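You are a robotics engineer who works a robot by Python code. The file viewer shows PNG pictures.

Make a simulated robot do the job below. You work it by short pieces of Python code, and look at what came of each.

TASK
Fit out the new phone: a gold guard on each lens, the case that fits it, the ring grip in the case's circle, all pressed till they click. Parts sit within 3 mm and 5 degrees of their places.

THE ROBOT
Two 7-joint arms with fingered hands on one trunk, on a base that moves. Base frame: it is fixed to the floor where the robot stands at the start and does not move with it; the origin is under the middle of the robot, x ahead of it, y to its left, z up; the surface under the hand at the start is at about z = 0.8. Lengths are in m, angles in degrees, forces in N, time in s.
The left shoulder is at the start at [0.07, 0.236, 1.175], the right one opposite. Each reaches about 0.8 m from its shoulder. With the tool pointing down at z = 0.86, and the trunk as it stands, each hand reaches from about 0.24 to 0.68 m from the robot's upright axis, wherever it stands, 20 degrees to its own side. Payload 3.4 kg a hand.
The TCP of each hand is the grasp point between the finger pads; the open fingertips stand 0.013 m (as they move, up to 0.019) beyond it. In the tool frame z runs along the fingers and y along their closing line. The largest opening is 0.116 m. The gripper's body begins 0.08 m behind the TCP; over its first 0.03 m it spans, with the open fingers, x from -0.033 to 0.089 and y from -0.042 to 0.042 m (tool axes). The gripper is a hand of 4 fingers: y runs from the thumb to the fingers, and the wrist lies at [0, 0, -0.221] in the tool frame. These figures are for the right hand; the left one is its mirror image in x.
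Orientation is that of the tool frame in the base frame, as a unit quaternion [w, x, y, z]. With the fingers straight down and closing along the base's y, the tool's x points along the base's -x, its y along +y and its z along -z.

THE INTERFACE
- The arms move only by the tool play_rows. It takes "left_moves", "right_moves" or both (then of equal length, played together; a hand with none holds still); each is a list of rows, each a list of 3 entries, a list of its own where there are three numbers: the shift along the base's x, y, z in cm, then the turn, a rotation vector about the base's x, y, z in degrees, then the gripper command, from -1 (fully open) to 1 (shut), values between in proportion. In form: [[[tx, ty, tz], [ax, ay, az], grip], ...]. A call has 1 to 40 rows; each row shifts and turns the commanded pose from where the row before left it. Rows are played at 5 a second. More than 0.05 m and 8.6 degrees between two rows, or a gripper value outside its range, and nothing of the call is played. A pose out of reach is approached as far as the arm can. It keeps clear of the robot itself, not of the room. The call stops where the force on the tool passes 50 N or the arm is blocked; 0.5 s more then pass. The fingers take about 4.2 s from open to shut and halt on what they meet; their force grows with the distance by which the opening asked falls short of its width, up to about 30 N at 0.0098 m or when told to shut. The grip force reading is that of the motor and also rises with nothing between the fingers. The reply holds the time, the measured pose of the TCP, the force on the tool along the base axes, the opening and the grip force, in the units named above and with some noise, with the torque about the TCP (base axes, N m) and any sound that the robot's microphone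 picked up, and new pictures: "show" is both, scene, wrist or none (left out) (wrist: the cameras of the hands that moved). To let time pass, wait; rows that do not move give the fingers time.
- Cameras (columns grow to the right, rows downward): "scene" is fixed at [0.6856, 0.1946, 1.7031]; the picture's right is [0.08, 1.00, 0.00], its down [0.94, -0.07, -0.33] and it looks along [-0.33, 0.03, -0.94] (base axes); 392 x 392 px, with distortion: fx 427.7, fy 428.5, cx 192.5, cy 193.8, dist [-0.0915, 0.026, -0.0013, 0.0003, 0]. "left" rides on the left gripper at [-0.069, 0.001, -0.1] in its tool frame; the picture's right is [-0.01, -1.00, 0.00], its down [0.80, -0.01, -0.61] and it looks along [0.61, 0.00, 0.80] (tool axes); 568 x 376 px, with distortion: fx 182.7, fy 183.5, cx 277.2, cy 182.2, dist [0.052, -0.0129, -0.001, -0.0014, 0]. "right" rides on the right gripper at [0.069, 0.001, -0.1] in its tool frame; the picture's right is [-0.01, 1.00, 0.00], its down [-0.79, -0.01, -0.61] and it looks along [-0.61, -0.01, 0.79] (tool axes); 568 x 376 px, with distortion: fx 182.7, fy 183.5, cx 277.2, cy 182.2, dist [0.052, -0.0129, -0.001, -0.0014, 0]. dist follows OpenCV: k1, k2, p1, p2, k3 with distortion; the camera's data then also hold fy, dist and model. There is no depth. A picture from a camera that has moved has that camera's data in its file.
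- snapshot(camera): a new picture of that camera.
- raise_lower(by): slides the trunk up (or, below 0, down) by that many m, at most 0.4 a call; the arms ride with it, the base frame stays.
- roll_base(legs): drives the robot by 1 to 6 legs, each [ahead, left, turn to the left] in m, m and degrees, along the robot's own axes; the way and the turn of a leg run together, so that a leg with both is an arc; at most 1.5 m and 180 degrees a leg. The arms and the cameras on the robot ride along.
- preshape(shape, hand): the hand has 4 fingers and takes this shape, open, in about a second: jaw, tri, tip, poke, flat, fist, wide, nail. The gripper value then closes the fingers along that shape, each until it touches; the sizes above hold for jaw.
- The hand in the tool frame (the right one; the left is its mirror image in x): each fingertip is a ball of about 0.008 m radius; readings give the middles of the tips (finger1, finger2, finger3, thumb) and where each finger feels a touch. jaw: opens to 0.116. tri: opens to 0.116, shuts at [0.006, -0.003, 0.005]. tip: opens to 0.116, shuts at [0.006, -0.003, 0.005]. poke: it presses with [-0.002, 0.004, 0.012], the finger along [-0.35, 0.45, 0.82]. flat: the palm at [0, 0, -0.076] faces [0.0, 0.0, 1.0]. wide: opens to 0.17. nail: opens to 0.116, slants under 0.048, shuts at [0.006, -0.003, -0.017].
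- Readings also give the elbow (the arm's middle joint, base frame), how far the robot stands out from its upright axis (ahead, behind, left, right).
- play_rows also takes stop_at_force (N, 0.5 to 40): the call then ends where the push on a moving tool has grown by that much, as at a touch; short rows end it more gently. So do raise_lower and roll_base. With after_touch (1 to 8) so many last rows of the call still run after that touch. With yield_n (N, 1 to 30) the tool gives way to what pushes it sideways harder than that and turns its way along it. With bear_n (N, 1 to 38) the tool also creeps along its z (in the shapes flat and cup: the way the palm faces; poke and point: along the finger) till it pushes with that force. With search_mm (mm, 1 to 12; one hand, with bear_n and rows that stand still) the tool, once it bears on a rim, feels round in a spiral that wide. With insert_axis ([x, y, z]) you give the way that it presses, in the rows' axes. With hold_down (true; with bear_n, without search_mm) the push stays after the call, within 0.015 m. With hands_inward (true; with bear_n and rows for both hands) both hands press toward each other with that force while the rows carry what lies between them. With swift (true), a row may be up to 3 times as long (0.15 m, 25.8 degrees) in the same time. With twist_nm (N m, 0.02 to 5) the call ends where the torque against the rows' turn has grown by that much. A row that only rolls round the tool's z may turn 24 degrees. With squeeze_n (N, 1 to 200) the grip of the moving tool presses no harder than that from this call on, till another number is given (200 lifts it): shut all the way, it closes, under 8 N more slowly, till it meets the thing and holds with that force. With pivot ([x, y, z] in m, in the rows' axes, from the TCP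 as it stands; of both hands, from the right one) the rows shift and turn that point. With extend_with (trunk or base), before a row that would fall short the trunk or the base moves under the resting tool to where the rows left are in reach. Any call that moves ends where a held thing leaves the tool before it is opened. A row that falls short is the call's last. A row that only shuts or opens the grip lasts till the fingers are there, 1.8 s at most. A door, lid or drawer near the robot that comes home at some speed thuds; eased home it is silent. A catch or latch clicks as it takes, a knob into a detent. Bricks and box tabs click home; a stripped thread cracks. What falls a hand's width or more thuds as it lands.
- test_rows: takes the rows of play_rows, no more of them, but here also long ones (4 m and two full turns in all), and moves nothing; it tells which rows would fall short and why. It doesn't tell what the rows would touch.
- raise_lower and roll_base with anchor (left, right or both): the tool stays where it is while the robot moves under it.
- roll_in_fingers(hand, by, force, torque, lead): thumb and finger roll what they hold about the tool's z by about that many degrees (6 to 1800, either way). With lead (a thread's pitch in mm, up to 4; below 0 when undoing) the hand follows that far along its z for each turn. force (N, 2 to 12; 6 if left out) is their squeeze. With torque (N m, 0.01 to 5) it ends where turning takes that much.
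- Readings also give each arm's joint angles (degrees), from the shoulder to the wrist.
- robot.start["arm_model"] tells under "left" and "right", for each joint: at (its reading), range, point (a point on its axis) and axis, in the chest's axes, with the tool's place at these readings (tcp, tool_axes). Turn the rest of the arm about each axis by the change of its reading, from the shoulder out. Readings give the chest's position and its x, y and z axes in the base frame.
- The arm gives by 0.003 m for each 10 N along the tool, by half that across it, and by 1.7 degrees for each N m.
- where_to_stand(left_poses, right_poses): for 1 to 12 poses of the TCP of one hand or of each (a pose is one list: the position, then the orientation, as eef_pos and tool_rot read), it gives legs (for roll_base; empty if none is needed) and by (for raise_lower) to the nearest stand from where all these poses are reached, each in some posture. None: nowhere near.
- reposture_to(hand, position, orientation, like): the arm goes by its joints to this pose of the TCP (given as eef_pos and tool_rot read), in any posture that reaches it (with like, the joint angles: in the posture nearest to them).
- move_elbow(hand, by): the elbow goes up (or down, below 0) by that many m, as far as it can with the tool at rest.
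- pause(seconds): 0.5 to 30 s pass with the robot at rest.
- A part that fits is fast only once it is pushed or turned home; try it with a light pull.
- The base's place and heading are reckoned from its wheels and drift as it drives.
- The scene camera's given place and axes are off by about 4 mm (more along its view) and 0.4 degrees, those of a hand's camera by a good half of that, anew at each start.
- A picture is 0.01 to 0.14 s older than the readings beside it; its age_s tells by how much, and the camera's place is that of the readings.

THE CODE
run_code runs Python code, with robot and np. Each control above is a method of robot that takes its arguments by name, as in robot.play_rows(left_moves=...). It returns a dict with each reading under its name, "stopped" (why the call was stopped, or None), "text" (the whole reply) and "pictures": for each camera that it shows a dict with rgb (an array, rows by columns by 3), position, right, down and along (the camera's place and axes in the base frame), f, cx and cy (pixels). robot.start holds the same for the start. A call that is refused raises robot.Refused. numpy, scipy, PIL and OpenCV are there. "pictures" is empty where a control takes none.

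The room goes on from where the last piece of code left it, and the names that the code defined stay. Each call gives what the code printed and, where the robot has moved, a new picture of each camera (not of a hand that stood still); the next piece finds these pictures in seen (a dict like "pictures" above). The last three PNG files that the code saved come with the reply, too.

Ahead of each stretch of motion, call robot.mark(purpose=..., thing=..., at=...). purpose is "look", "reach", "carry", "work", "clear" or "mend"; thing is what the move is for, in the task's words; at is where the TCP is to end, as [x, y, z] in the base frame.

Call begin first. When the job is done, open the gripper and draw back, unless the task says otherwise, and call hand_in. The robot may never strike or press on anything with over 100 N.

Request:
begin()

```text
The code runs in /workdir/runs/start0.
clock: 0.0
left_eef_pos: [0.3567, 0.4532, 1.0629]
left_tool_rot: [-0.001, 0.0, 1.0, -0.001]
left_contact_force: [0.2, 0.9, -0.3]
left_wrist_torque: [0.0, 0.04, 0.0]
left_gripper_width: 0.1158
left_gripper_force: 0.1
left_shape: jaw
left_fingertips: [[-0.0183, 0.0662, 0.0047], [0.0191, 0.0665, 0.005], [0.0186, -0.0657, 0.0046], [-0.019, -0.0657, 0.005]]
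left_joint angles: [-17.7, 82.8, 42.6, 111.4, 92.6, -115.5, 108.3]
left_elbow: [0.0867, 0.5104, 1.1546]
right_eef_pos: [0.3455, 0.0461, 1.1525]
right_tool_rot: [-0.001, -0.001, 1.0, -0.001]
right_contact_force: [0.3, -0.2, -0.7]
right_wrist_torque: [-0.01, -0.03, -0.03]
right_gripper_width: 0.1161
right_gripper_force: 0.1
right_shape: jaw
right_fingertips: [[0.0189, 0.0661, 0.0051], [-0.0193, 0.0662, 0.0053], [-0.0189, -0.0665, 0.0054], [0.0192, -0.0666, 0.0048]]
right_joint angles: [100.7, 4.1, -64.3, 93.4, 103.4, -115.2, 4.7]
right_elbow: [0.3395, -0.2311, 1.2387]
trunk travel left (down, up): [-0.682, 0.258]
robot x, y, heading: [-0.0008, -0.0002, 0.0]
stands out: [0.452, 0.263, 0.573, 0.3]
chest position: [0.0027, 0.0018, 1.1742]
chest axes: [[1.0, 0.0, -0.0021], [0.0, 1.0, -0.0018], [0.0021, 0.0018, 1.0]]
at 0 s; pictures: scene, right, left
```

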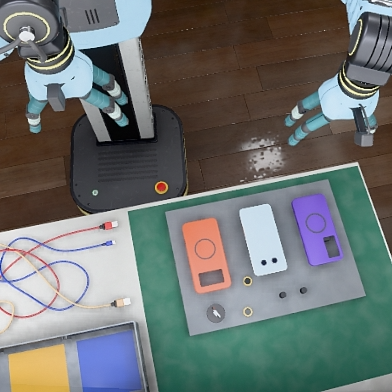

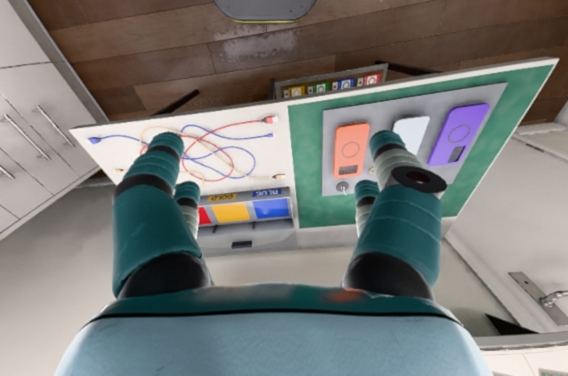

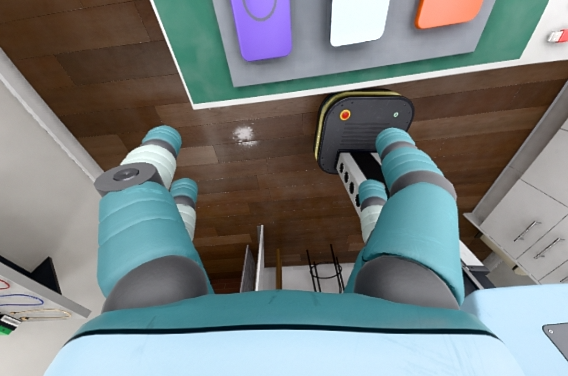

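```python
import cv2, numpy as np
from PIL import Image
print(robot.start.keys())
P=robot.start['pictures']
for k,v in P.items():
    print(k,{a:b for a,b in v.items() if a!='rgb'})
def crop(img,x0,y0,x1,y1,s,name):
    c=img[y0:y1,x0:x1]
    c=cv2.resize(c,None,fx=s,fy=s,interpolation=cv2.INTER_CUBIC)
    Image.fromarray(c).save(name)
crop(P['scene']['rgb'],160,170,380,345,5,'a.png')
crop(P['right']['rgb'],300,70,520,220,5,'b.png')
print(robot.start['arm_model'])
```

```text
dict_keys(['stopped', 'text', 'clock', 'left_eef_pos', 'left_tool_rot', 'left_contact_force', 'left_wrist_torque', 'left_gripper_width', 'left_gripper_force', 'left_shape', 'left_fingertips', 'left_joint angles', 'left_elbow', 'right_eef_pos', 'right_tool_rot', 'right_contact_force', 'right_wrist_torque', 'right_gripper_width', 'right_gripper_force', 'right_shape', 'right_fingertips', 'right_joint angles', 'right_elbow', 'trunk travel left (down, up)', 'robot x, y, heading', 'stands out', 'chest position', 'chest axes', 'pictures', 'arm_model'])
scene {'position': array([0.6856, 0.1946, 1.7031]), 'right': array([0.0772, 0.997 , 0.    ]), 'down': array([ 0.9405, -0.0728, -0.332 ]), 'along': array([-0.331 ,  0.0256, -0.9433]), 'f': 427.7, 'cx': 192.5, 'cy': 193.8, 'fy': 428.5, 'dist': array([-0.0915,  0.026 , -0.0013,  0.0003,  0.    ]), 'model': 'radial', 'age_s': 0.025}
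right {'position': array([0.2769, 0.0445, 1.2514]), 'right': array([ 1.02e-02,  1.00e+00, -5.00e-04]), 'down': array([ 0.7965, -0.0079,  0.6046]), 'along': array([ 0.6046, -0.0066, -0.7965]), 'f': 182.7, 'cx': 277.2, 'cy': 182.2, 'fy': 183.5, 'dist': array([ 0.052 , -0.0129, -0.001 , -0.0014,  0.    ]), 'model': 'radial', 'age_s': 0.03}
left {'position': array([0.424 , 0.4549, 1.1648]), 'right': array([ 9.9e-03, -1.0e+00,  3.0e-04]), 'down': array([-0.7945, -0.0077,  0.6072]), 'along': array([-0.6072, -0.0063, -0.7945]), 'f': 182.7, 'cx': 277.2, 'cy': 182.2, 'fy': 183.5, 'dist': array([ 0.052 , -0.0129, -0.001 , -0.0014,  0.    ]), 'model': 'radial', 'age_s': 0.04}
{'left': {'at': [-17.75, 82.85, 42.64, 111.4, 92.55, -115.46, 108.28], 'range': [[-66.0, 170.0], [-23.0, 147.0], [-147.0, 147.0], [2.0, 144.0], [-164.0, 164.0], [-115.0, 115.0], [-172.0, 172.0]], 'point': [[0.0675, 0.1671, 0.0005], [0.0675, 0.234, 0.0007], [0.0644, 0.3154, -0.0089], [0.0831, 0.5078, -0.0193], [0.1747, 0.5076, 0.0239], [0.3514, 0.4489, 0.113], [0.3515, 0.449, 0.058]], 'axis': [[0.0, -1.0, -0.0018], [0.9531, 0.0005, -0.3028], [0.0377, -0.9924, 0.1169], [0.4246, -0.09, -0.9009], [-0.856, 0.2843, -0.4318], [-0.3136, -0.9495, -0.0035], [-0.0032, -0.0027, 1.0]], 'slides': [False, False, False, False, False, False, False], 'tcp': [0.3521, 0.4495, -0.1084], 'tool_axes': [[-1.0, -0.0001, -0.0032], [-0.0001, 1.0, 0.0027], [0.0032, 0.0027, -1.0]]}, 'right': {'at': [100.66, 4.08, -64.32, 93.38, 103.35, -115.19, 4.75], 'range': [[-66.0, 170.0], [-23.0, 147.0], [-147.0, 147.0], [2.0, 144.0], [-164.0, 164.0], [-115.0, 115.0], [-172.0, 172.0]], 'point': [[0.0675, -0.1713, -0.0001], [0.0675, -0.2382, -0.0002], [0.1479, -0.2441, 0.0151], [0.335, -0.232, 0.0634], [0.3556, -0.145, 0.111], [0.3399, 0.0409, 0.1992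], [0.3401, 0.041, 0.1442]], 'axis': [[0.0, -1.0, -0.0018], [0.187, 0.0018, -0.9824], [0.9799, -0.0714, 0.1864], [-0.1988, -0.4338, 0.8788], [-0.0759, 0.9008, 0.4275], [0.9966, 0.0823, 0.0034], [0.0032, 0.0024, -1.0]], 'slides': [False, False, False, False, False, False, False], 'tcp': [0.3407, 0.0414, -0.0222], 'tool_axes': [[-1.0, 0.0004, -0.0032], [0.0004, 1.0, 0.0024], [0.0032, 0.0024, -1.0]]}}
at 0 s; pictures: a.png, b.png
```

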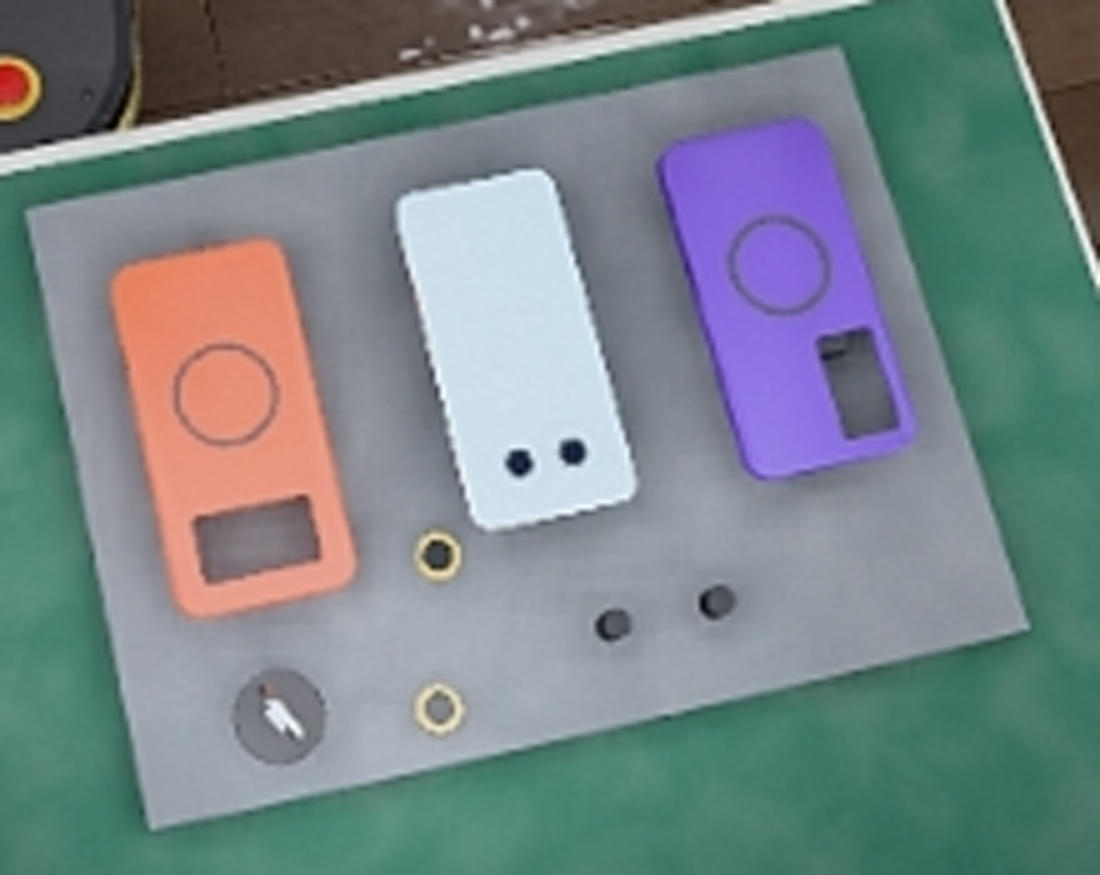

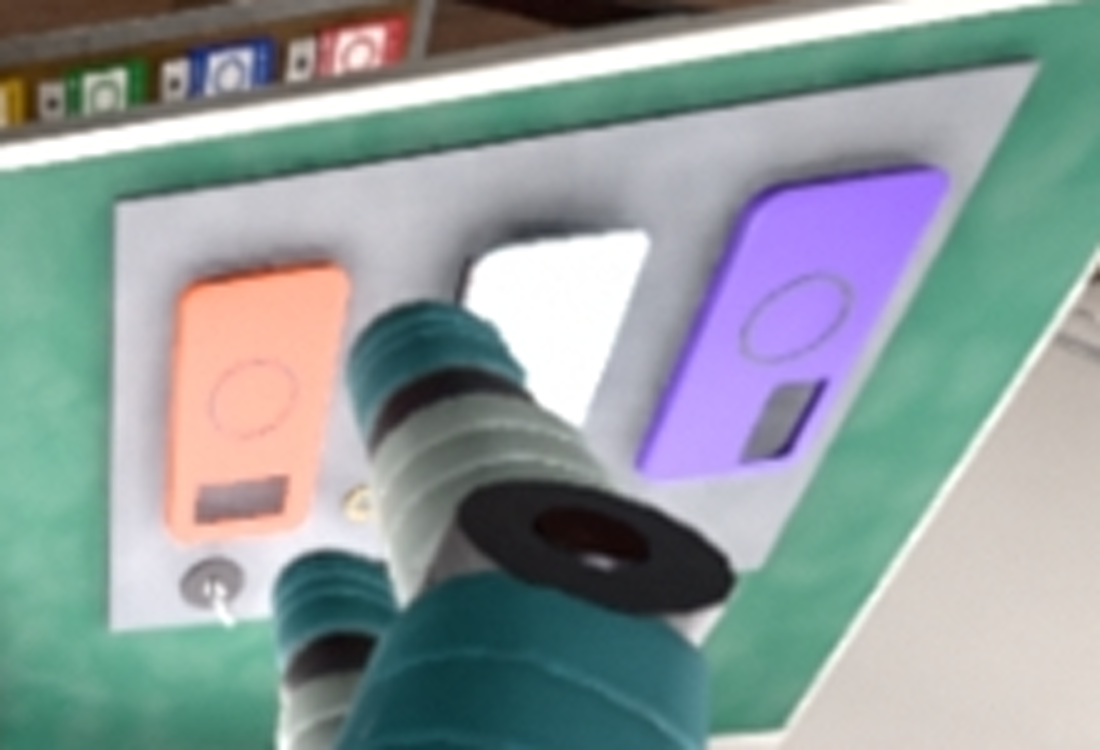

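```python
from scipy.spatial.transform import Rotation as Rot
def snap(cam,n=6):
    ims=[];ps=[]
    for i in range(n):
        r=robot.snapshot(camera=cam); p=r['pictures'][cam]; ims.append(p['rgb'].astype(np.float32)); ps.append(p)
    p=dict(p); p['rgb']=np.clip(np.mean(ims,0)+.5,0,255).astype(np.uint8); p['f32']=np.mean(ims,0)
    for k in ['position','right','down','along']:
        p[k]=np.mean([q[k] for q in ps],0)
    return p
def KK(p): return np.array([[p['f'],0,p['cx']],[0,p['fy'],p['cy']],[0,0,1.]])
def RR(p):
    R=np.array([p['right'],p['down'],p['along']],float)
    u,s,vt=np.linalg.svd(R); return u@vt
def ray(p,uv):
    uv=np.array(uv,float).reshape(-1,1,2)
    n=cv2.undistortPointsIter(uv,KK(p),np.array(p['dist'],float),None,None,(cv2.TERM_CRITERIA_COUNT|cv2.TERM_CRITERIA_EPS,100,1e-9)).reshape(-1,2)
    d=np.c_[n,np.ones(len(n))]@RR(p)
    return d/np.linalg.norm(d,axis=1,keepdims=True)
def onz(p,uv,z):
    d=ray(p,uv); o=np.array(p['position']); t=(z-o[2])/d[:,2]
    return (o+d*t[:,None]).squeeze()
def proj(p,X):
    X=np.array(X,float).reshape(-1,3); c=(X-p['position'])@RR(p).T
    uv,_=cv2.projectPoints(c,np.zeros(3),np.zeros(3),KK(p),np.array(p['dist'],float))
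    return uv.reshape(-1,2).squeeze()
def tri(obs):
    A=np.zeros((3,3));b=np.zeros(3)
    for p,uv in obs:
        d=ray(p,uv)[0];M=np.eye(3)-np.outer(d,d);A+=M;b+=M@p['position']
    X=np.linalg.solve(A,b)
    return X,[np.round(proj(p,X)-uv,2) for p,uv in obs]
np.set_printoptions(precision=4,suppress=True,linewidth=150)
S0=snap('scene',12);R0=snap('right',6);L0=snap('left',6)
crop(S0['rgb'],195,250,315,335,9,'a.png')
crop(L0['rgb'],210,0,510,110,4,'b.png')
crop(R0['rgb'],315,115,395,205,10,'c.png')
```

```text
at 0 s; pictures: a.png, b.png, c.png
```

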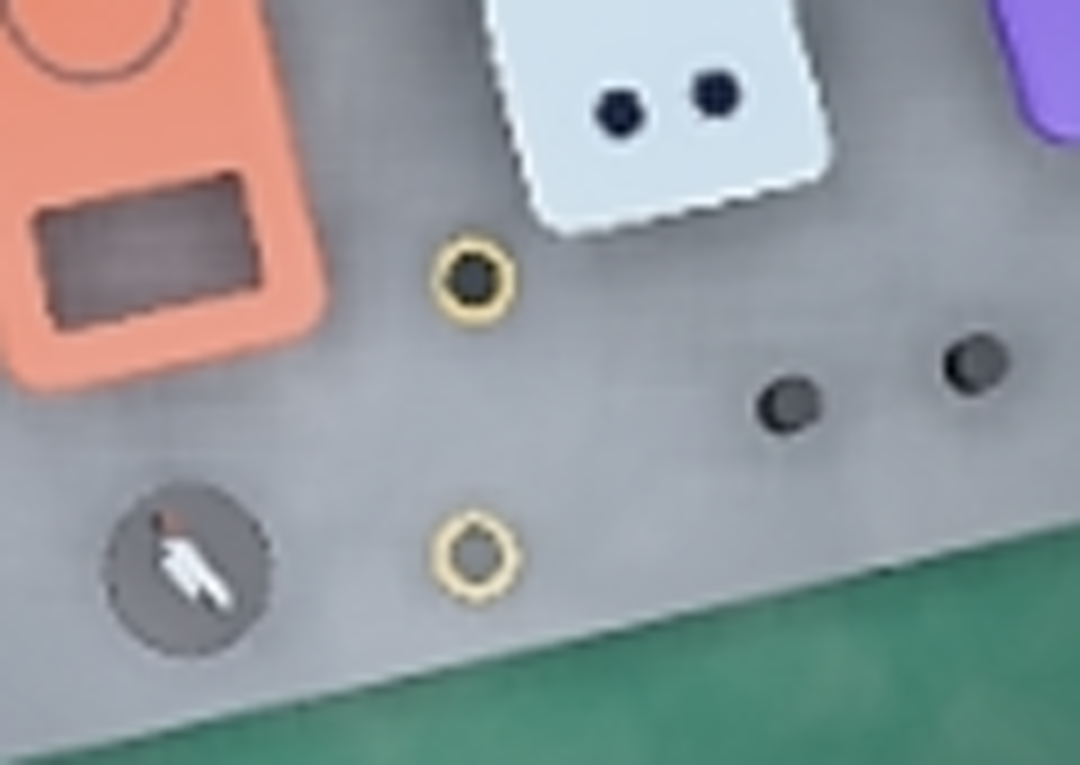

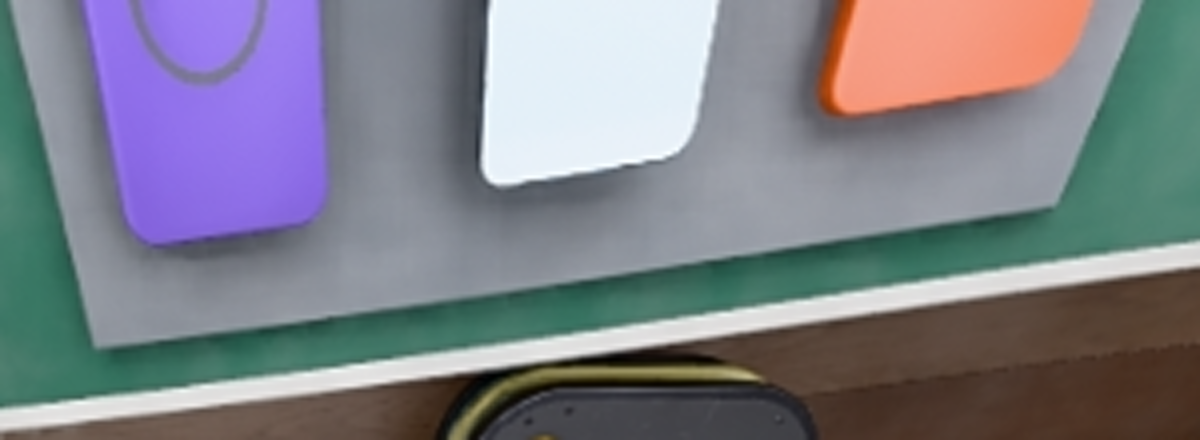

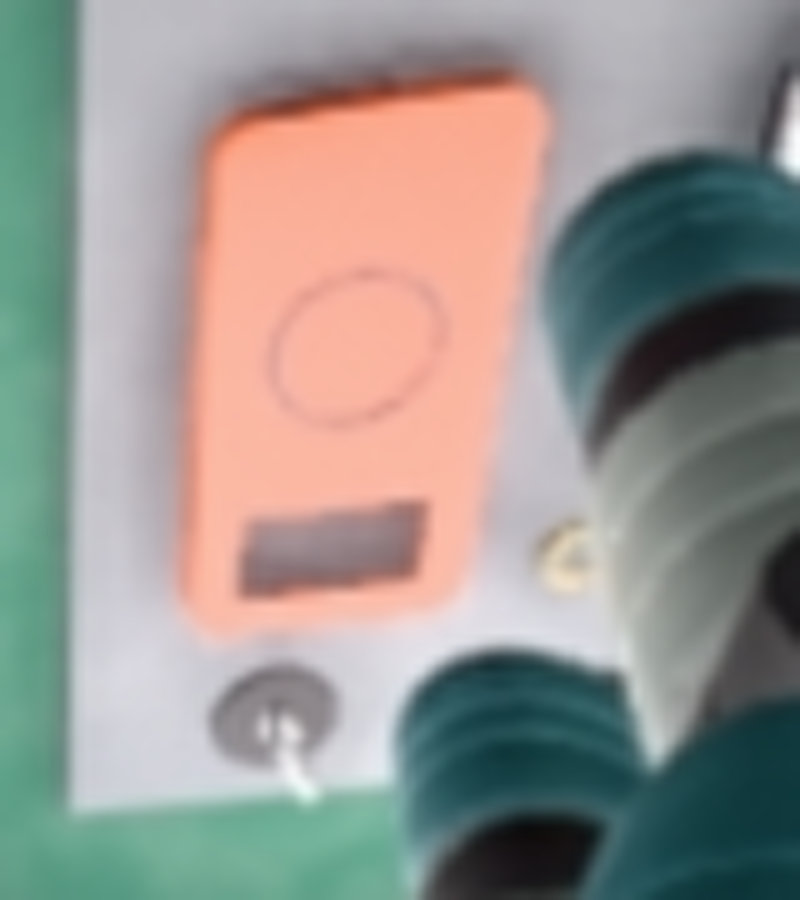

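```python
def un(x,y,x0,y0,s): return np.array([x0+(x+.5)/s-.5,y0+(y+.5)/s-.5])
sA=lambda x,y:un(x,y,160,170,5)
rA=lambda x,y:un(x,y,300,70,5)
lA=lambda x,y:un(x,y,210,0,4)
sB=lambda x,y:un(x,y,195,250,9)
rB=lambda x,y:un(x,y,315,115,10)
print('mat c1',tri([(S0,sA(26,210)),(R0,rA(117,203)),(L0,lA(1056,205))]))
print('mat c2',tri([(S0,sA(840,45)),(R0,rA(1040,62)),(L0,lA(96,348))]))
print('mat c3',tri([(S0,sA(151,830)),(R0,rA(110,631))]))
print('or circle',tri([(S0,sA(226,394)),(R0,rB(358,349))]))
print('pu circle',tri([(S0,sA(779,264)),(R0,rA(797,319))]))
print('grip',tri([(S0,sB(188,570)),(R0,rB(274,715))]))
print('grip top',tri([(S0,sB(228,602)),(R0,rB(310,797))]))
print('ring1',tri([(S0,sB(473,280)),(R0,rB(575,558))]))
for n,u in dict(l1=(620,112),l2=(716,92),g1=(473,280),g2=(477,555),b1=(790,405),b2=(975,362),grip=(188,570)).items():
    print(n,onz(S0,sB(*u),0.80),onz(S0,sB(*u),0.82))
```

```text
mat c1 (array([0.4069, 0.1521, 0.8067]), [array([-1.45, -0.17]), array([0.77, 0.65]), array([-1.76,  0.54])])
mat c2 (array([0.3581, 0.5294, 0.8039]), [array([0.39, 0.24]), array([ 0.61, -0.47]), array([ 0.67, -0.17])])
mat c3 (array([0.6723, 0.1874, 0.8039]), [array([-1.36,  0.62]), array([ 0.91, -0.24])])
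or circle (array([0.4995, 0.2333, 0.82  ]), [array([-0.73,  0.48]), array([ 0.73, -0.26])])
pu circle (array([0.4621, 0.4766, 0.822 ]), [array([-0.12,  0.15]), array([ 0.24, -0.09])])
grip (array([0.6318, 0.2436, 0.8052]), [array([-1.01,  0.57]), array([ 0.78, -0.21])])
grip top (array([0.6413, 0.2495, 0.8324]), [array([-1.4,  0.8]), array([ 1.09, -0.28])])
ring1 (array([0.5724, 0.3155, 0.8088]), [array([-0.84,  0.62]), array([ 0.83, -0.25])])
l1 [0.5337 0.3579 0.8   ] [0.5371 0.3543 0.82  ]
l2 [0.5308 0.3813 0.8   ] [0.5343 0.3772 0.82  ]
g1 [0.5701 0.3186 0.8   ] [0.5727 0.3158 0.82  ]
g2 [0.6325 0.3123 0.8   ] [0.6337 0.3097 0.82  ]
b1 [0.605  0.3887 0.8   ] [0.6068 0.3844 0.82  ]
b2 [0.599  0.4334 0.8   ] [0.6009 0.4281 0.82  ]
grip [0.6305 0.2461 0.8   ] [0.6317 0.245  0.82  ]
at 0 s; pictures: none, as the robot has not moved
```

```python
Rdown=Rot.from_quat([0,1,0,0])
def Ryaw(a): return Rot.from_euler('z',a,degrees=True)*Rdown
def q_of(R): x,y,z,w=R.as_quat(); return [w,x,y,z]
def R_of(q): return Rot.from_quat([q[1],q[2],q[3],q[0]])
poses=[[0.571,0.317,0.80]+q_of(Ryaw(-83)),[0.633,0.311,0.80]+q_of(Ryaw(-83)),[0.535,0.378,0.82]+q_of(Ryaw(-83)),[0.51,0.233,0.81]+q_of(Ryaw(7)),[0.49,0.36,0.83]+q_of(Ryaw(7)),[0.631,0.245,0.82]+q_of(Ryaw(30)),[0.42,0.35,0.83]+q_of(Ryaw(7))]
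r=robot.where_to_stand(left_poses=poses); print(r['text'])
print('shelf foot',onz(R0,(276,82),0),onz(R0,(388,64),0),onz(R0,(160,112),0),onz(R0,(197,91),0))
print('base front',onz(R0,(265,22),0.1),onz(R0,(265,22),0.25), onz(L0,(365,92),0.1),onz(L0,(365,92),0.25))
print('table edge',onz(R0,(200,112),0.8),onz(R0,(400,81),0.8),onz(R0,(558,59),0.8))
crop(R0['rgb'],130,0,450,140,4,'a.png')
```

```text
legs: [[0.15, 0.0, 0.0]]
by: 0.0
shelf foot [0.4736 0.0351 0.    ] [0.3979 0.6707 0.    ] [ 0.6466 -0.7249  0.    ] [ 0.5215 -0.4512  0.    ]
base front [ 0.2162 -0.0115  0.1   ] [ 0.2241 -0.0042  0.25  ] [ 0.2082 -0.0096  0.1   ] [0.2386 0.0558 0.25  ]
table edge [ 0.4096 -0.1401  0.8   ] [0.3516 0.3069 0.8   ] [0.3189 0.6057 0.8   ]
at 0 s; pictures: scene, a.png
```

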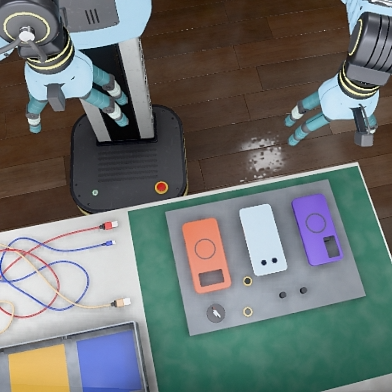

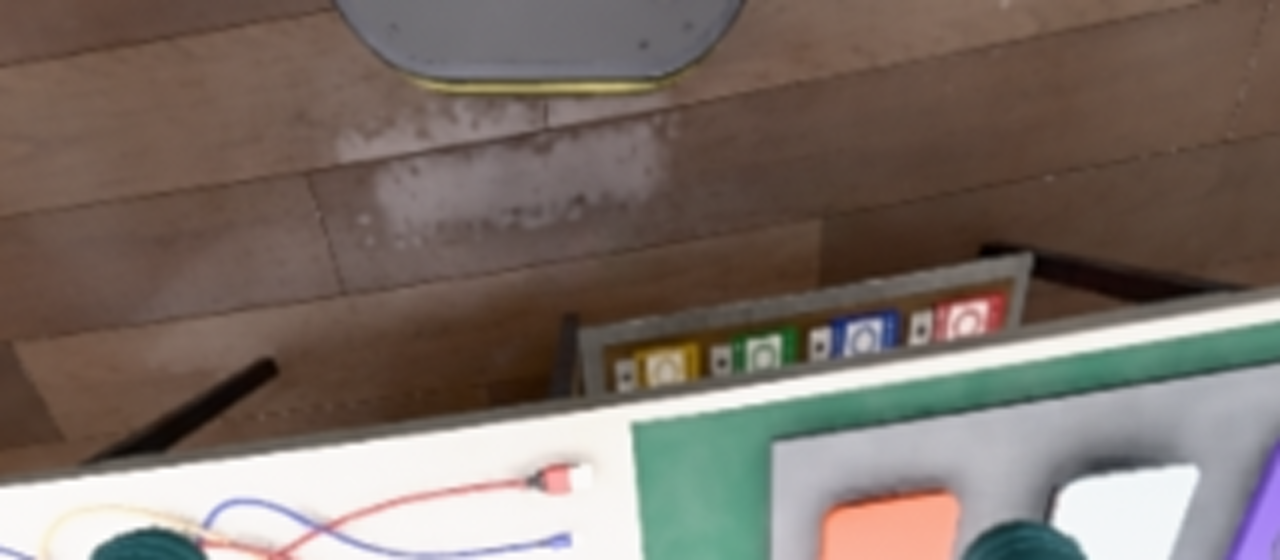

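```python
robot.mark(purpose="reach",thing="gold guard",at=[0.507,0.453,1.063])
r=robot.roll_base(legs=[[0.15,0,0]]); print(r['text'])
last=r
S1=snap('scene',6);R1=snap('right',6);L1=snap('left',6)
crop(L1['rgb'],220,0,520,180,4,'a.png')
crop(R1['rgb'],300,0,540,180,5,'b.png')
```

```text
clock: 2.2
left_eef_pos: [0.5084, 0.4545, 1.0632]
left_tool_rot: [-0.001, -0.001, 1.0, -0.001]
left_contact_force: [-0.9, 0.1, 1.0]
left_wrist_torque: [0.03, 0.0, 0.01]
left_gripper_width: 0.1158
left_gripper_force: 0.1
left_shape: jaw
left_fingertips: [[-0.0183, 0.0662, 0.0047], [0.0191, 0.0665, 0.005], [0.0186, -0.0657, 0.0046], [-0.019, -0.0657, 0.005]]
left_joint angles: [-17.7, 82.9, 42.6, 111.3, 92.6, -115.5, 108.2]
left_elbow: [0.2355, 0.5105, 1.159]
right_eef_pos: [0.4973, 0.0461, 1.1521]
right_tool_rot: [-0.001, -0.002, 1.0, -0.001]
right_contact_force: [-0.1, 0.6, -0.1]
right_wrist_torque: [0.03, 0.01, -0.01]
right_gripper_width: 0.1161
right_gripper_force: 0.2
right_shape: jaw
right_fingertips: [[0.0189, 0.0661, 0.0051], [-0.0193, 0.0662, 0.0053], [-0.0189, -0.0665, 0.0054], [0.0192, -0.0666, 0.0048]]
right_joint angles: [100.7, 4.1, -64.3, 93.4, 103.4, -115.2, 4.8]
right_elbow: [0.4898, -0.23, 1.2355]
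trunk travel left (down, up): [-0.682, 0.258]
robot x, y, heading: [0.1531, -0.0005, 0.1]
stands out: [0.452, 0.263, 0.573, 0.3]
chest position: [0.154, 0.0017, 1.176]
chest axes: [[1.0, 0.0011, -0.0015], [-0.0011, 1.0, -0.0018], [0.0015, 0.0018, 1.0]]
at 2 s; pictures: scene, right, left, a.png, b.png
```

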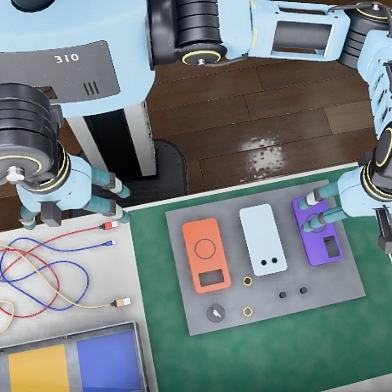

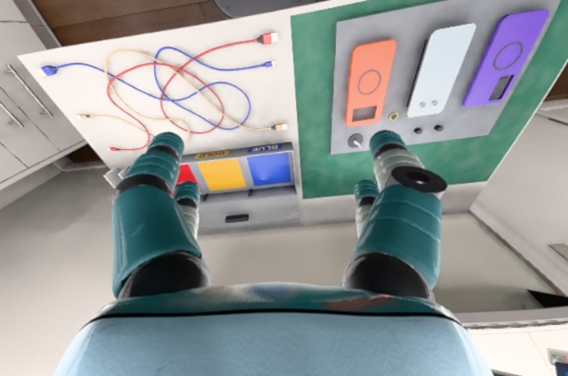

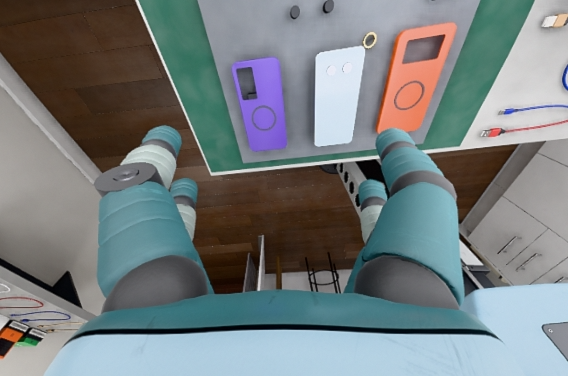

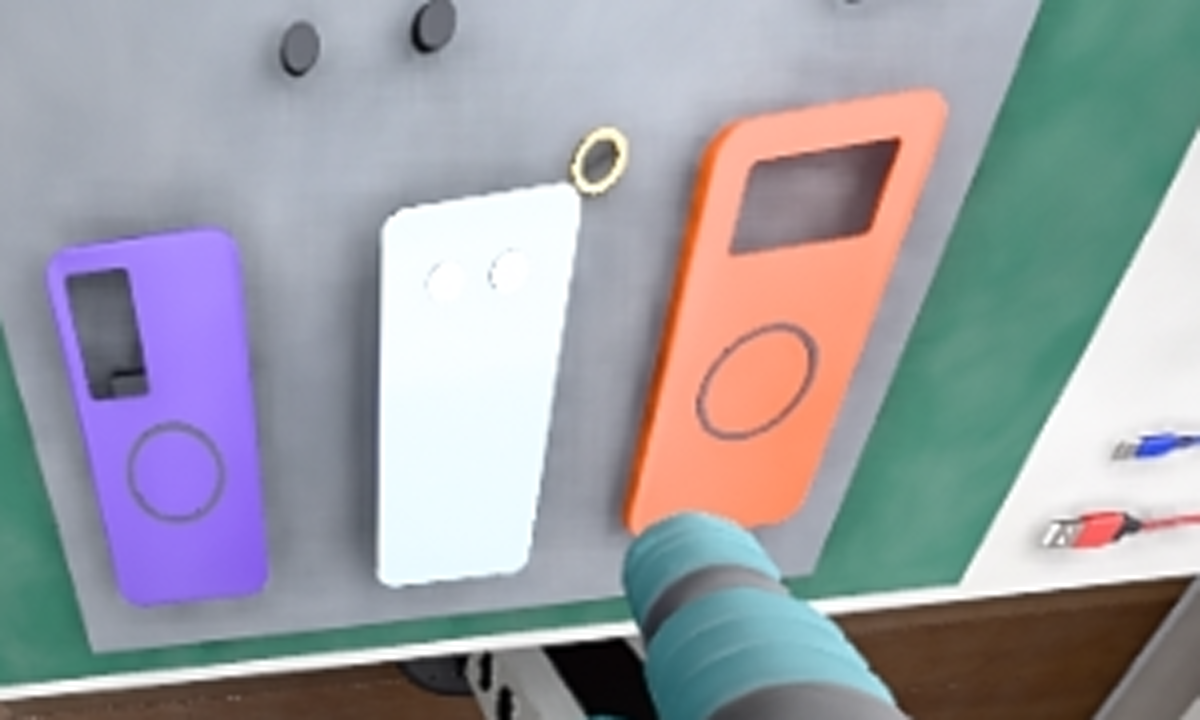

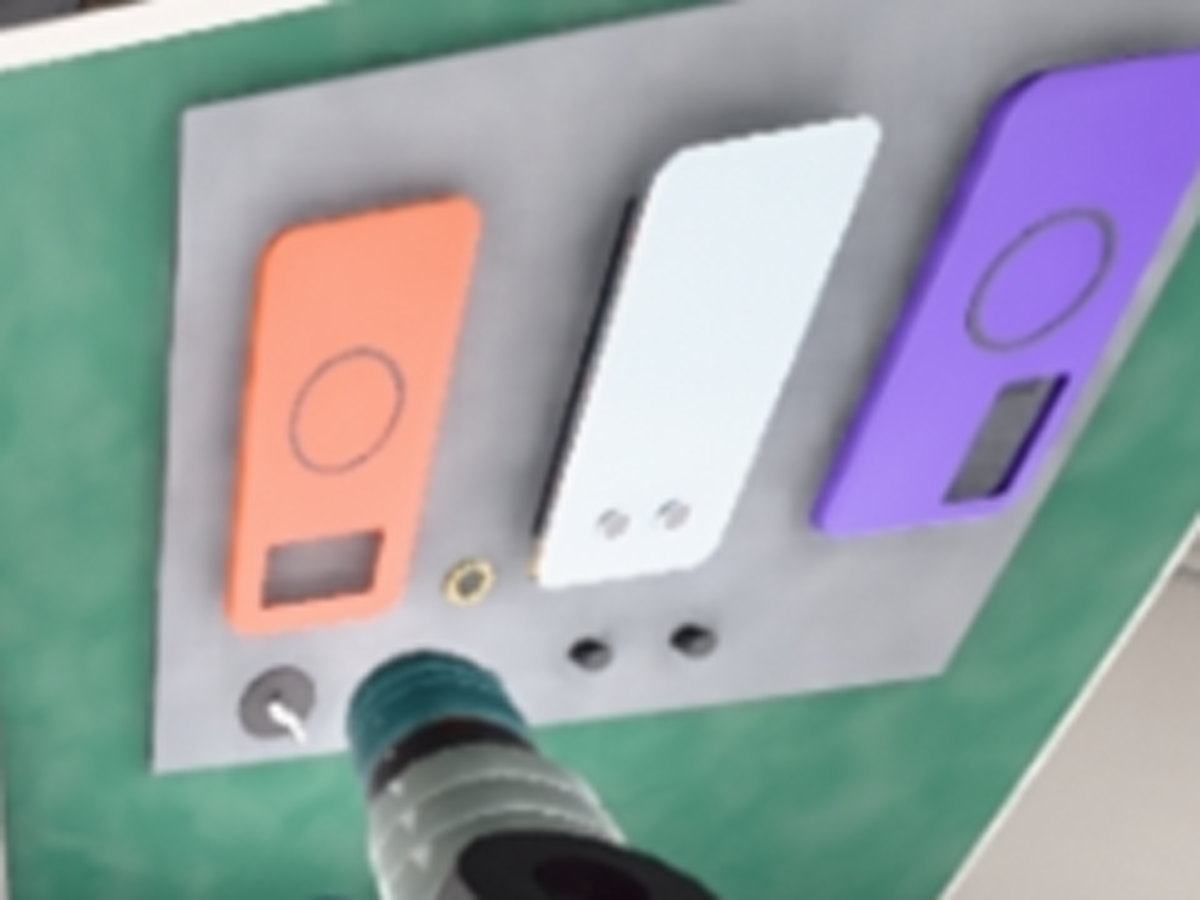

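```python
grip=-1.0
def pose(r=None):
    r=r or last
    return np.array(r['left_eef_pos']),R_of(r['left_tool_rot'])
def mkrows(p0,R0_,p1,R1_,g0,g1,n,ease=True):
    t=np.linspace(0,1,n+1)
    s=(0.5*t+0.5*(3*t**2-2*t**3)) if ease else t
    d=(np.array(p1)-p0)*100; rv=(R1_*R0_.inv()).as_rotvec(degrees=True)
    return [[(d*(s[i+1]-s[i])).tolist(),(rv*(s[i+1]-s[i])).tolist(),float(g0+(g1-g0)*t[i+1])] for i in range(n)]
def brief(r):
    for l in r['text'].split('\n'):
        if l.startswith('right_') or l.startswith(('trunk','stands','chest','robot x','left_elbow')): continue
        print(l)
def play(rows,quiet=False,**k):
    global last,grip
    r=robot.play_rows(left_moves=rows,**k); last=r; grip=rows[-1][2]
    if not quiet: brief(r)
    return r
p,R=pose()
tgt=[0.571,0.317,0.90]
rows=mkrows(p,R,tgt,Ryaw(-83),-1,-1,14)
t=robot.test_rows(left_moves=rows); print(t['text'])
```

```text
every row is in reach
left fingertips at the last pose, as now bent (base frame): [[0.638, 0.304, 0.897], [0.633, 0.342, 0.897], [0.502, 0.326, 0.896], [0.507, 0.288, 0.897]]
at 2 s; pictures: scene
```

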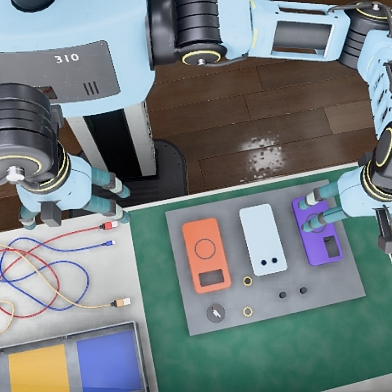

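```python
robot.mark(purpose="reach",thing="gold guard",at=tgt)
r=play(rows)
L2=snap('left',6); L2['tcp']=pose()
crop(L2['rgb'],140,0,460,200,4,'a.png')
print({a:b for a,b in L2.items() if a not in('rgb','f32')})
```

```text
clock: 6.4
left_eef_pos: [0.5706, 0.316, 0.9025]
left_tool_rot: [0.002, 0.663, 0.749, -0.001]
left_contact_force: [-0.4, -0.2, 0.3]
left_wrist_torque: [0.01, 0.02, 0.03]
left_gripper_width: 0.1158
left_gripper_force: 0.0
left_shape: jaw
left_fingertips: [[-0.0183, 0.0662, 0.0047], [0.0191, 0.0665, 0.005], [0.0186, -0.0657, 0.0046], [-0.019, -0.0657, 0.005]]
left_joint angles: [-48.1, 116.1, 31.5, 115.3, 98.1, -65.2, 47.6]
left joints allow a turn about the tool's z of: [220.0, -140.0]
{'position': array([0.5767, 0.248 , 1.004 ]), 'right': array([-0.9916, -0.1298,  0.0007]), 'down': array([-0.1029,  0.7896,  0.605 ]), 'along': array([-0.0791,  0.5998, -0.7962]), 'f': 182.7, 'cx': 277.2, 'cy': 182.2, 'fy': 183.5, 'dist': array([ 0.052 , -0.0129, -0.001 , -0.0014,  0.    ]), 'model': 'radial', 'age_s': 0.021, 'tcp': (array([0.5706, 0.316 , 0.9025]), Rotation.from_matrix(array([[-0.1214,  0.9926,  0.0017],
                            [ 0.9926,  0.1214, -0.0041],
                            [-0.0043,  0.0012, -1.    ]])))}
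at 6 s; pictures: scene, left, a.png
```

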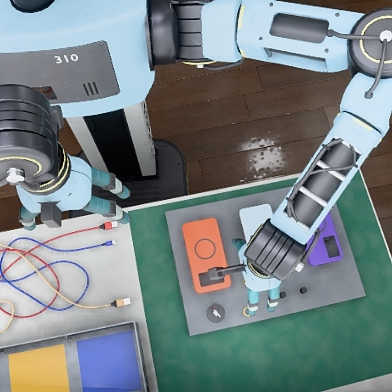

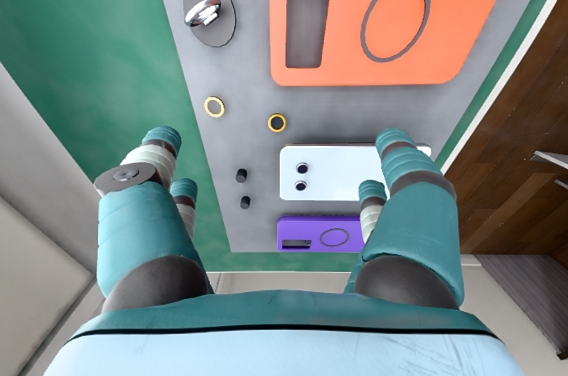

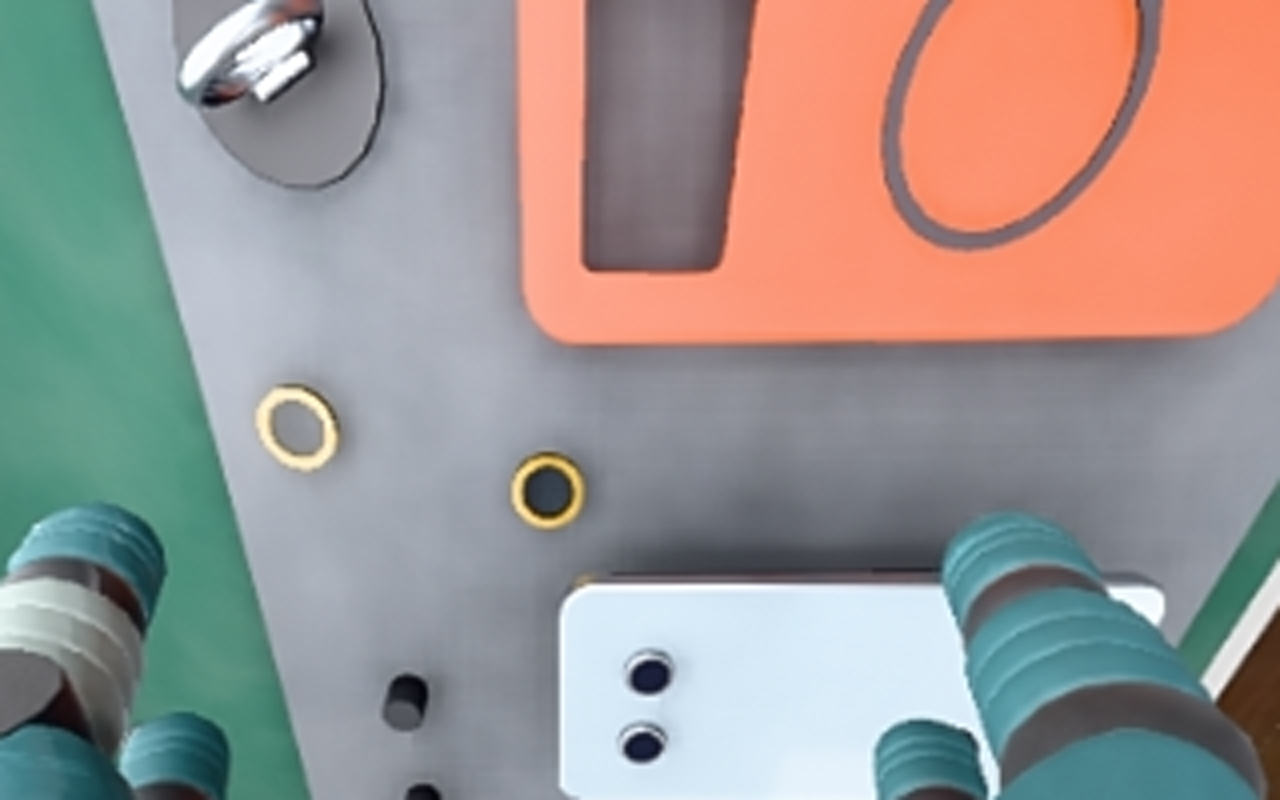

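```python
def multi(items,name,s=12):
    ims=[]
    for p,(u,v),h in items:
        img=p['f32'] if 'f32' in p else p['rgb'].astype(np.float32)
        c=cv2.getRectSubPix(img.astype(np.float32),(2*h+1,2*h+1),(float(round(u)),float(round(v))))
        ims.append(np.clip(cv2.resize(c,(500,500),interpolation=cv2.INTER_CUBIC),0,255).astype(np.uint8))
    while len(ims)%3 and len(ims)>3: ims.append(np.zeros_like(ims[0]))
    rows_=[np.hstack(ims[i:i+3]) for i in range(0,len(ims),3)]
    Image.fromarray(np.vstack(rows_)).save(name)
multi([(L2,(277,122),16),(L2,(214,106),16),(L2,(301,177),22),(L2,(243,188),25),(L2,(210,25),30),(L1,(370,40),14)],'a.png')
```

```text
at 6 s; pictures: a.png
```

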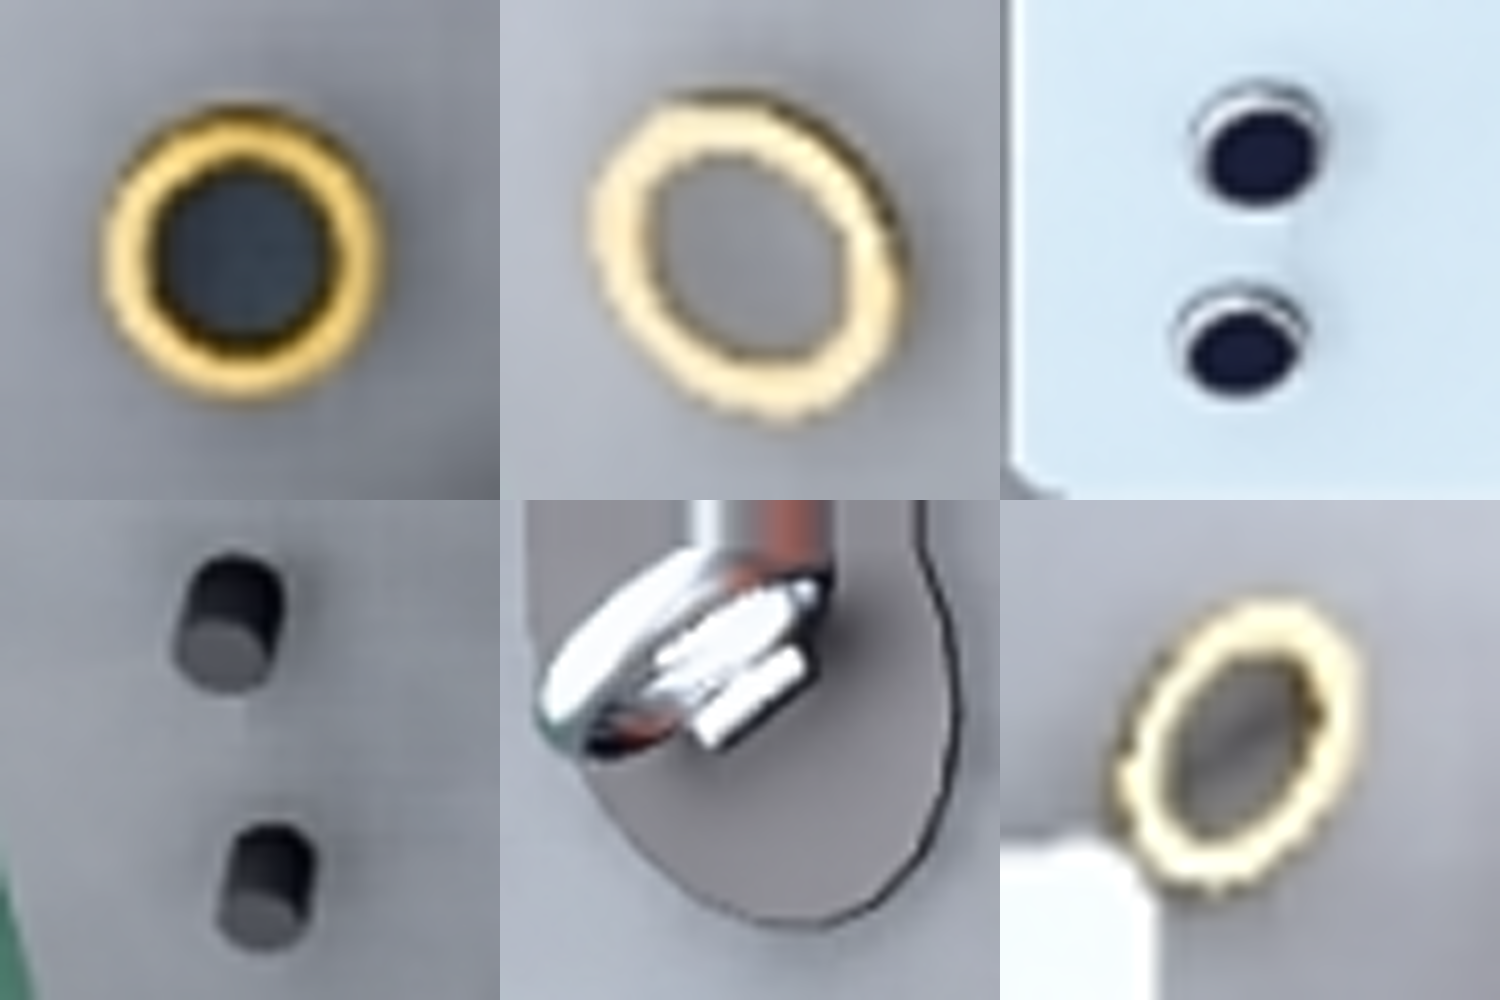

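```python
l1A=lambda x,y:un(x,y,220,0,4)
r1A=lambda x,y:un(x,y,300,0,5)
l2A=lambda x,y:un(x,y,140,0,4)
def mA(x,y,u,v,h): # from multi tile coords
    s=500/(2*h+1); return un(x%500,y%500,round(u)-h,round(v)-h,s)
obs=dict(
g1=[(S0,sB(473,280)),(R1,r1A(469,582)),(L1,mA(1237,745,370,40,14)),(L2,mA(243,258,277,122,16))],
g2=[(S0,sB(477,555)),(L2,mA(747,260,214,106,16))],
l1=[(S0,sB(620,112)),(R1,r1A(613,523)),(L1,l1A(508,271)),(L2,mA(1259,157,301,177,22))],
l2=[(S0,sB(716,92)),(R1,r1A(674,515)),(L1,l1A(446,282)),(L2,mA(1242,352,301,177,22))],
b1=[(S0,sB(796,402)),(R1,r1A(597,655)),(L1,l1A(438,24)),(L2,mA(223,652,243,188,25))],
b2=[(S0,sB(983,360)),(R1,r1A(702,641)),(L1,l1A(301,46)),(L2,mA(262,918,243,188,25))],
)
for k,o in obs.items():
    print(k,tri(o)); 
    if len(o)>2: print('   L only',tri(o[2:]))
R2=snap('right',6)
multi([(R2,(394,116),10),(R1,(394,116),10),(S0,(247,281),10),(S0,(247,311),10),(L1,(432,5),10),(R1,(356,141),14)],'a.png')
```

```text
g1 (array([0.5715, 0.3151, 0.8109]), [array([-0.94,  0.08]), array([ 1.08, -0.54]), array([-0.66,  1.49]), array([-2.91, -0.5 ])])
   L only (array([0.5708, 0.315 , 0.812 ]), [array([-0.43,  2.08]), array([-2.27, -0.2 ])])
g2 (array([0.6334, 0.3106, 0.8062]), [array([-0.43,  0.29]), array([0.53, 1.07])])
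l1 (array([0.54  , 0.349 , 0.8391]), [array([-0.89, -0.05]), array([ 1.94, -0.39]), array([-0.43,  1.5 ]), array([-2.93, -1.75])])
   L only (array([0.5397, 0.3492, 0.8419]), [array([-0.1 ,  2.02]), array([-2.4 , -0.15])])
l2 (array([0.5371, 0.3715, 0.8402]), [array([-0.77, -0.23]), array([ 2.08, -0.44]), array([-0.14,  1.17]), array([-2.8 , -1.82])])
   L only (array([0.5365, 0.3718, 0.8428]), [array([-0.03,  1.89]), array([-2.12, -0.16])])
b1 (array([0.6064, 0.3845, 0.8191]), [array([-0.74,  0.18]), array([1.36, 0.26]), array([-1.06,  2.11]), array([-1.3 , -1.65])])
   L only (array([0.6061, 0.3843, 0.8225]), [array([-0.38,  2.02]), array([-1.57, -0.13])])
b2 (array([0.6006, 0.4295, 0.8195]), [array([-0.3 ,  0.06]), array([1.49, 0.33]), array([-0.33,  2.29]), array([-1.29, -1.86])])
   L only (array([0.6005, 0.4295, 0.8229]), [array([-0.17,  2.19]), array([-1.55, -0.09])])
at 6 s; pictures: a.png
```

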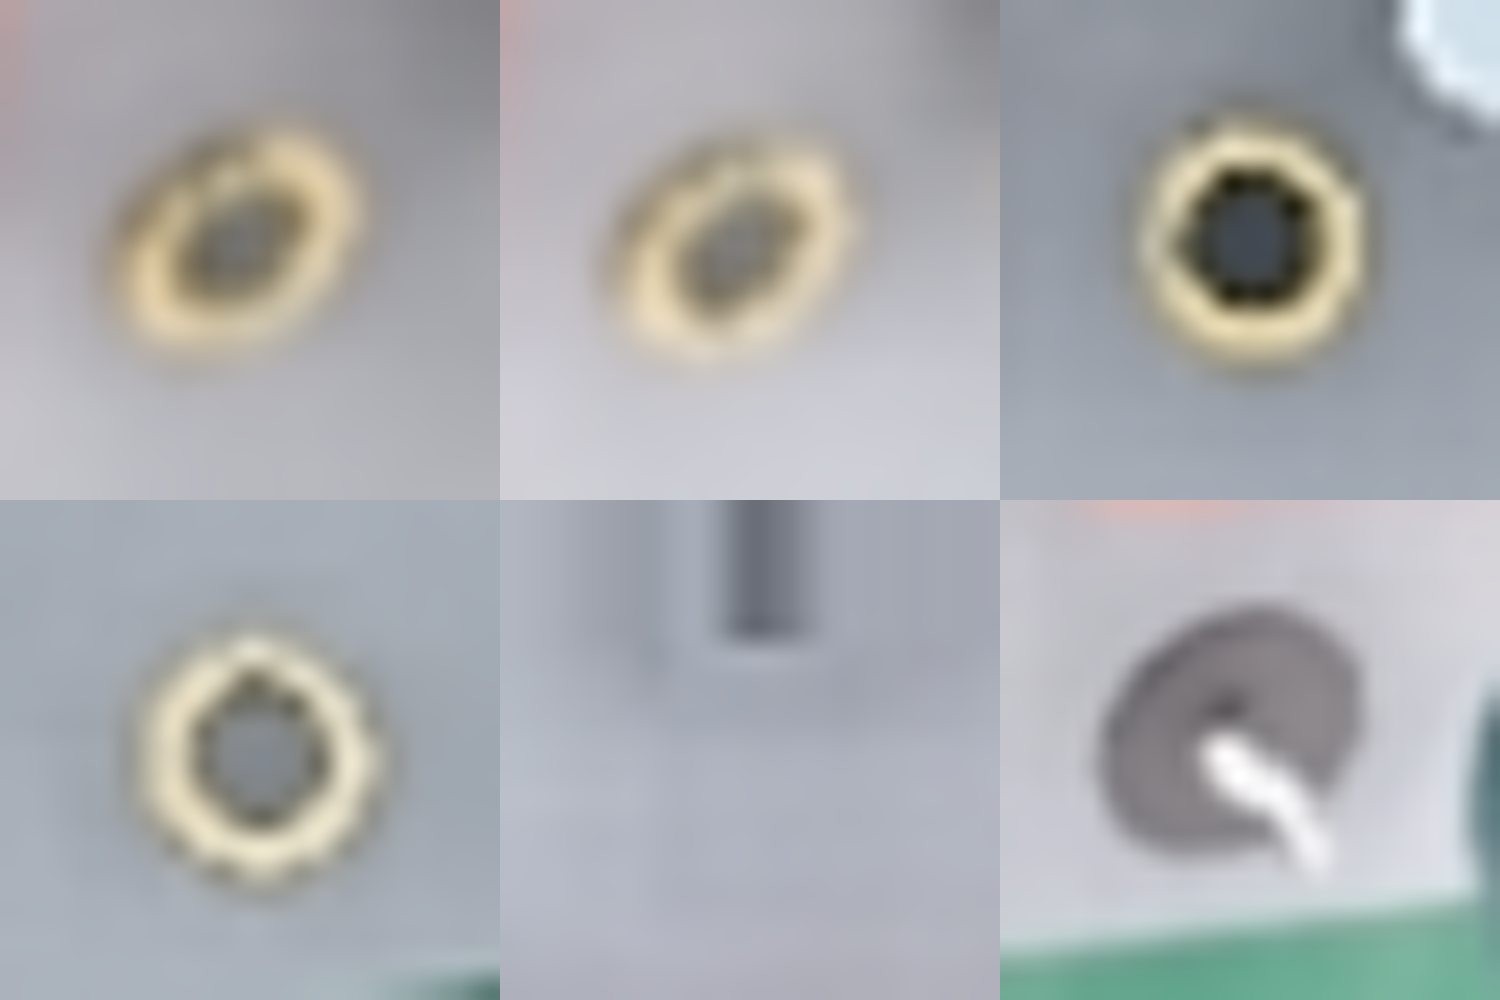

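```python
def gv(w): return 1-2*w/0.116
robot.mark(purpose="reach",thing="gold guard",at=[0.573,0.322,0.84])
r=robot.preshape(shape="nail",hand="left"); last=r; brief(r)
p,R=pose()
rows=mkrows(p,R,[0.573,0.322,0.845],Ryaw(-83),-1,gv(0.030),15)
r=play(rows)
def look(n=6):
    L=snap('left',n); L['tcp']=pose(); L['tips']=np.array(last['left_fingertips']); return L
L3=look()
crop(L3['rgb'],160,60,420,240,5,'a.png')
```

```text
clock: 7.3
left_eef_pos: [0.5705, 0.3159, 0.9025]
left_tool_rot: [0.002, 0.663, 0.749, -0.001]
left_contact_force: [0.4, -0.2, -0.9]
left_wrist_torque: [-0.02, 0.02, 0.01]
left_gripper_width: 0.1158
left_gripper_force: 0.2
left_shape: nail
left_fingertips: [[-0.0183, 0.0662, 0.0047], [0.0191, 0.0665, 0.005], [0.0186, -0.0657, 0.0046], [-0.019, -0.0657, 0.005]]
left_joint angles: [-48.1, 116.1, 31.5, 115.3, 98.2, -65.2, 47.6]
clock: 10.8
left_eef_pos: [0.5728, 0.321, 0.8433]
left_tool_rot: [-0.002, 0.662, 0.749, 0.0]
left_contact_force: [0.3, 0.0, -1.0]
left_wrist_torque: [0.0, 0.0, 0.03]
left_gripper_width: 0.028
left_gripper_force: 0.0
left_shape: nail
left_fingertips: [[-0.0189, 0.021, -0.019], [0.0198, 0.0209, -0.0187], [0.0192, -0.0207, -0.0185], [-0.0191, -0.022, -0.018]]
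left_joint angles: [-55.6, 122.3, 27.0, 111.1, 96.5, -53.8, 48.3]
left joints allow a turn about the tool's z of: [220.0, -130.0]
at 11 s; pictures: scene, left, a.png
```

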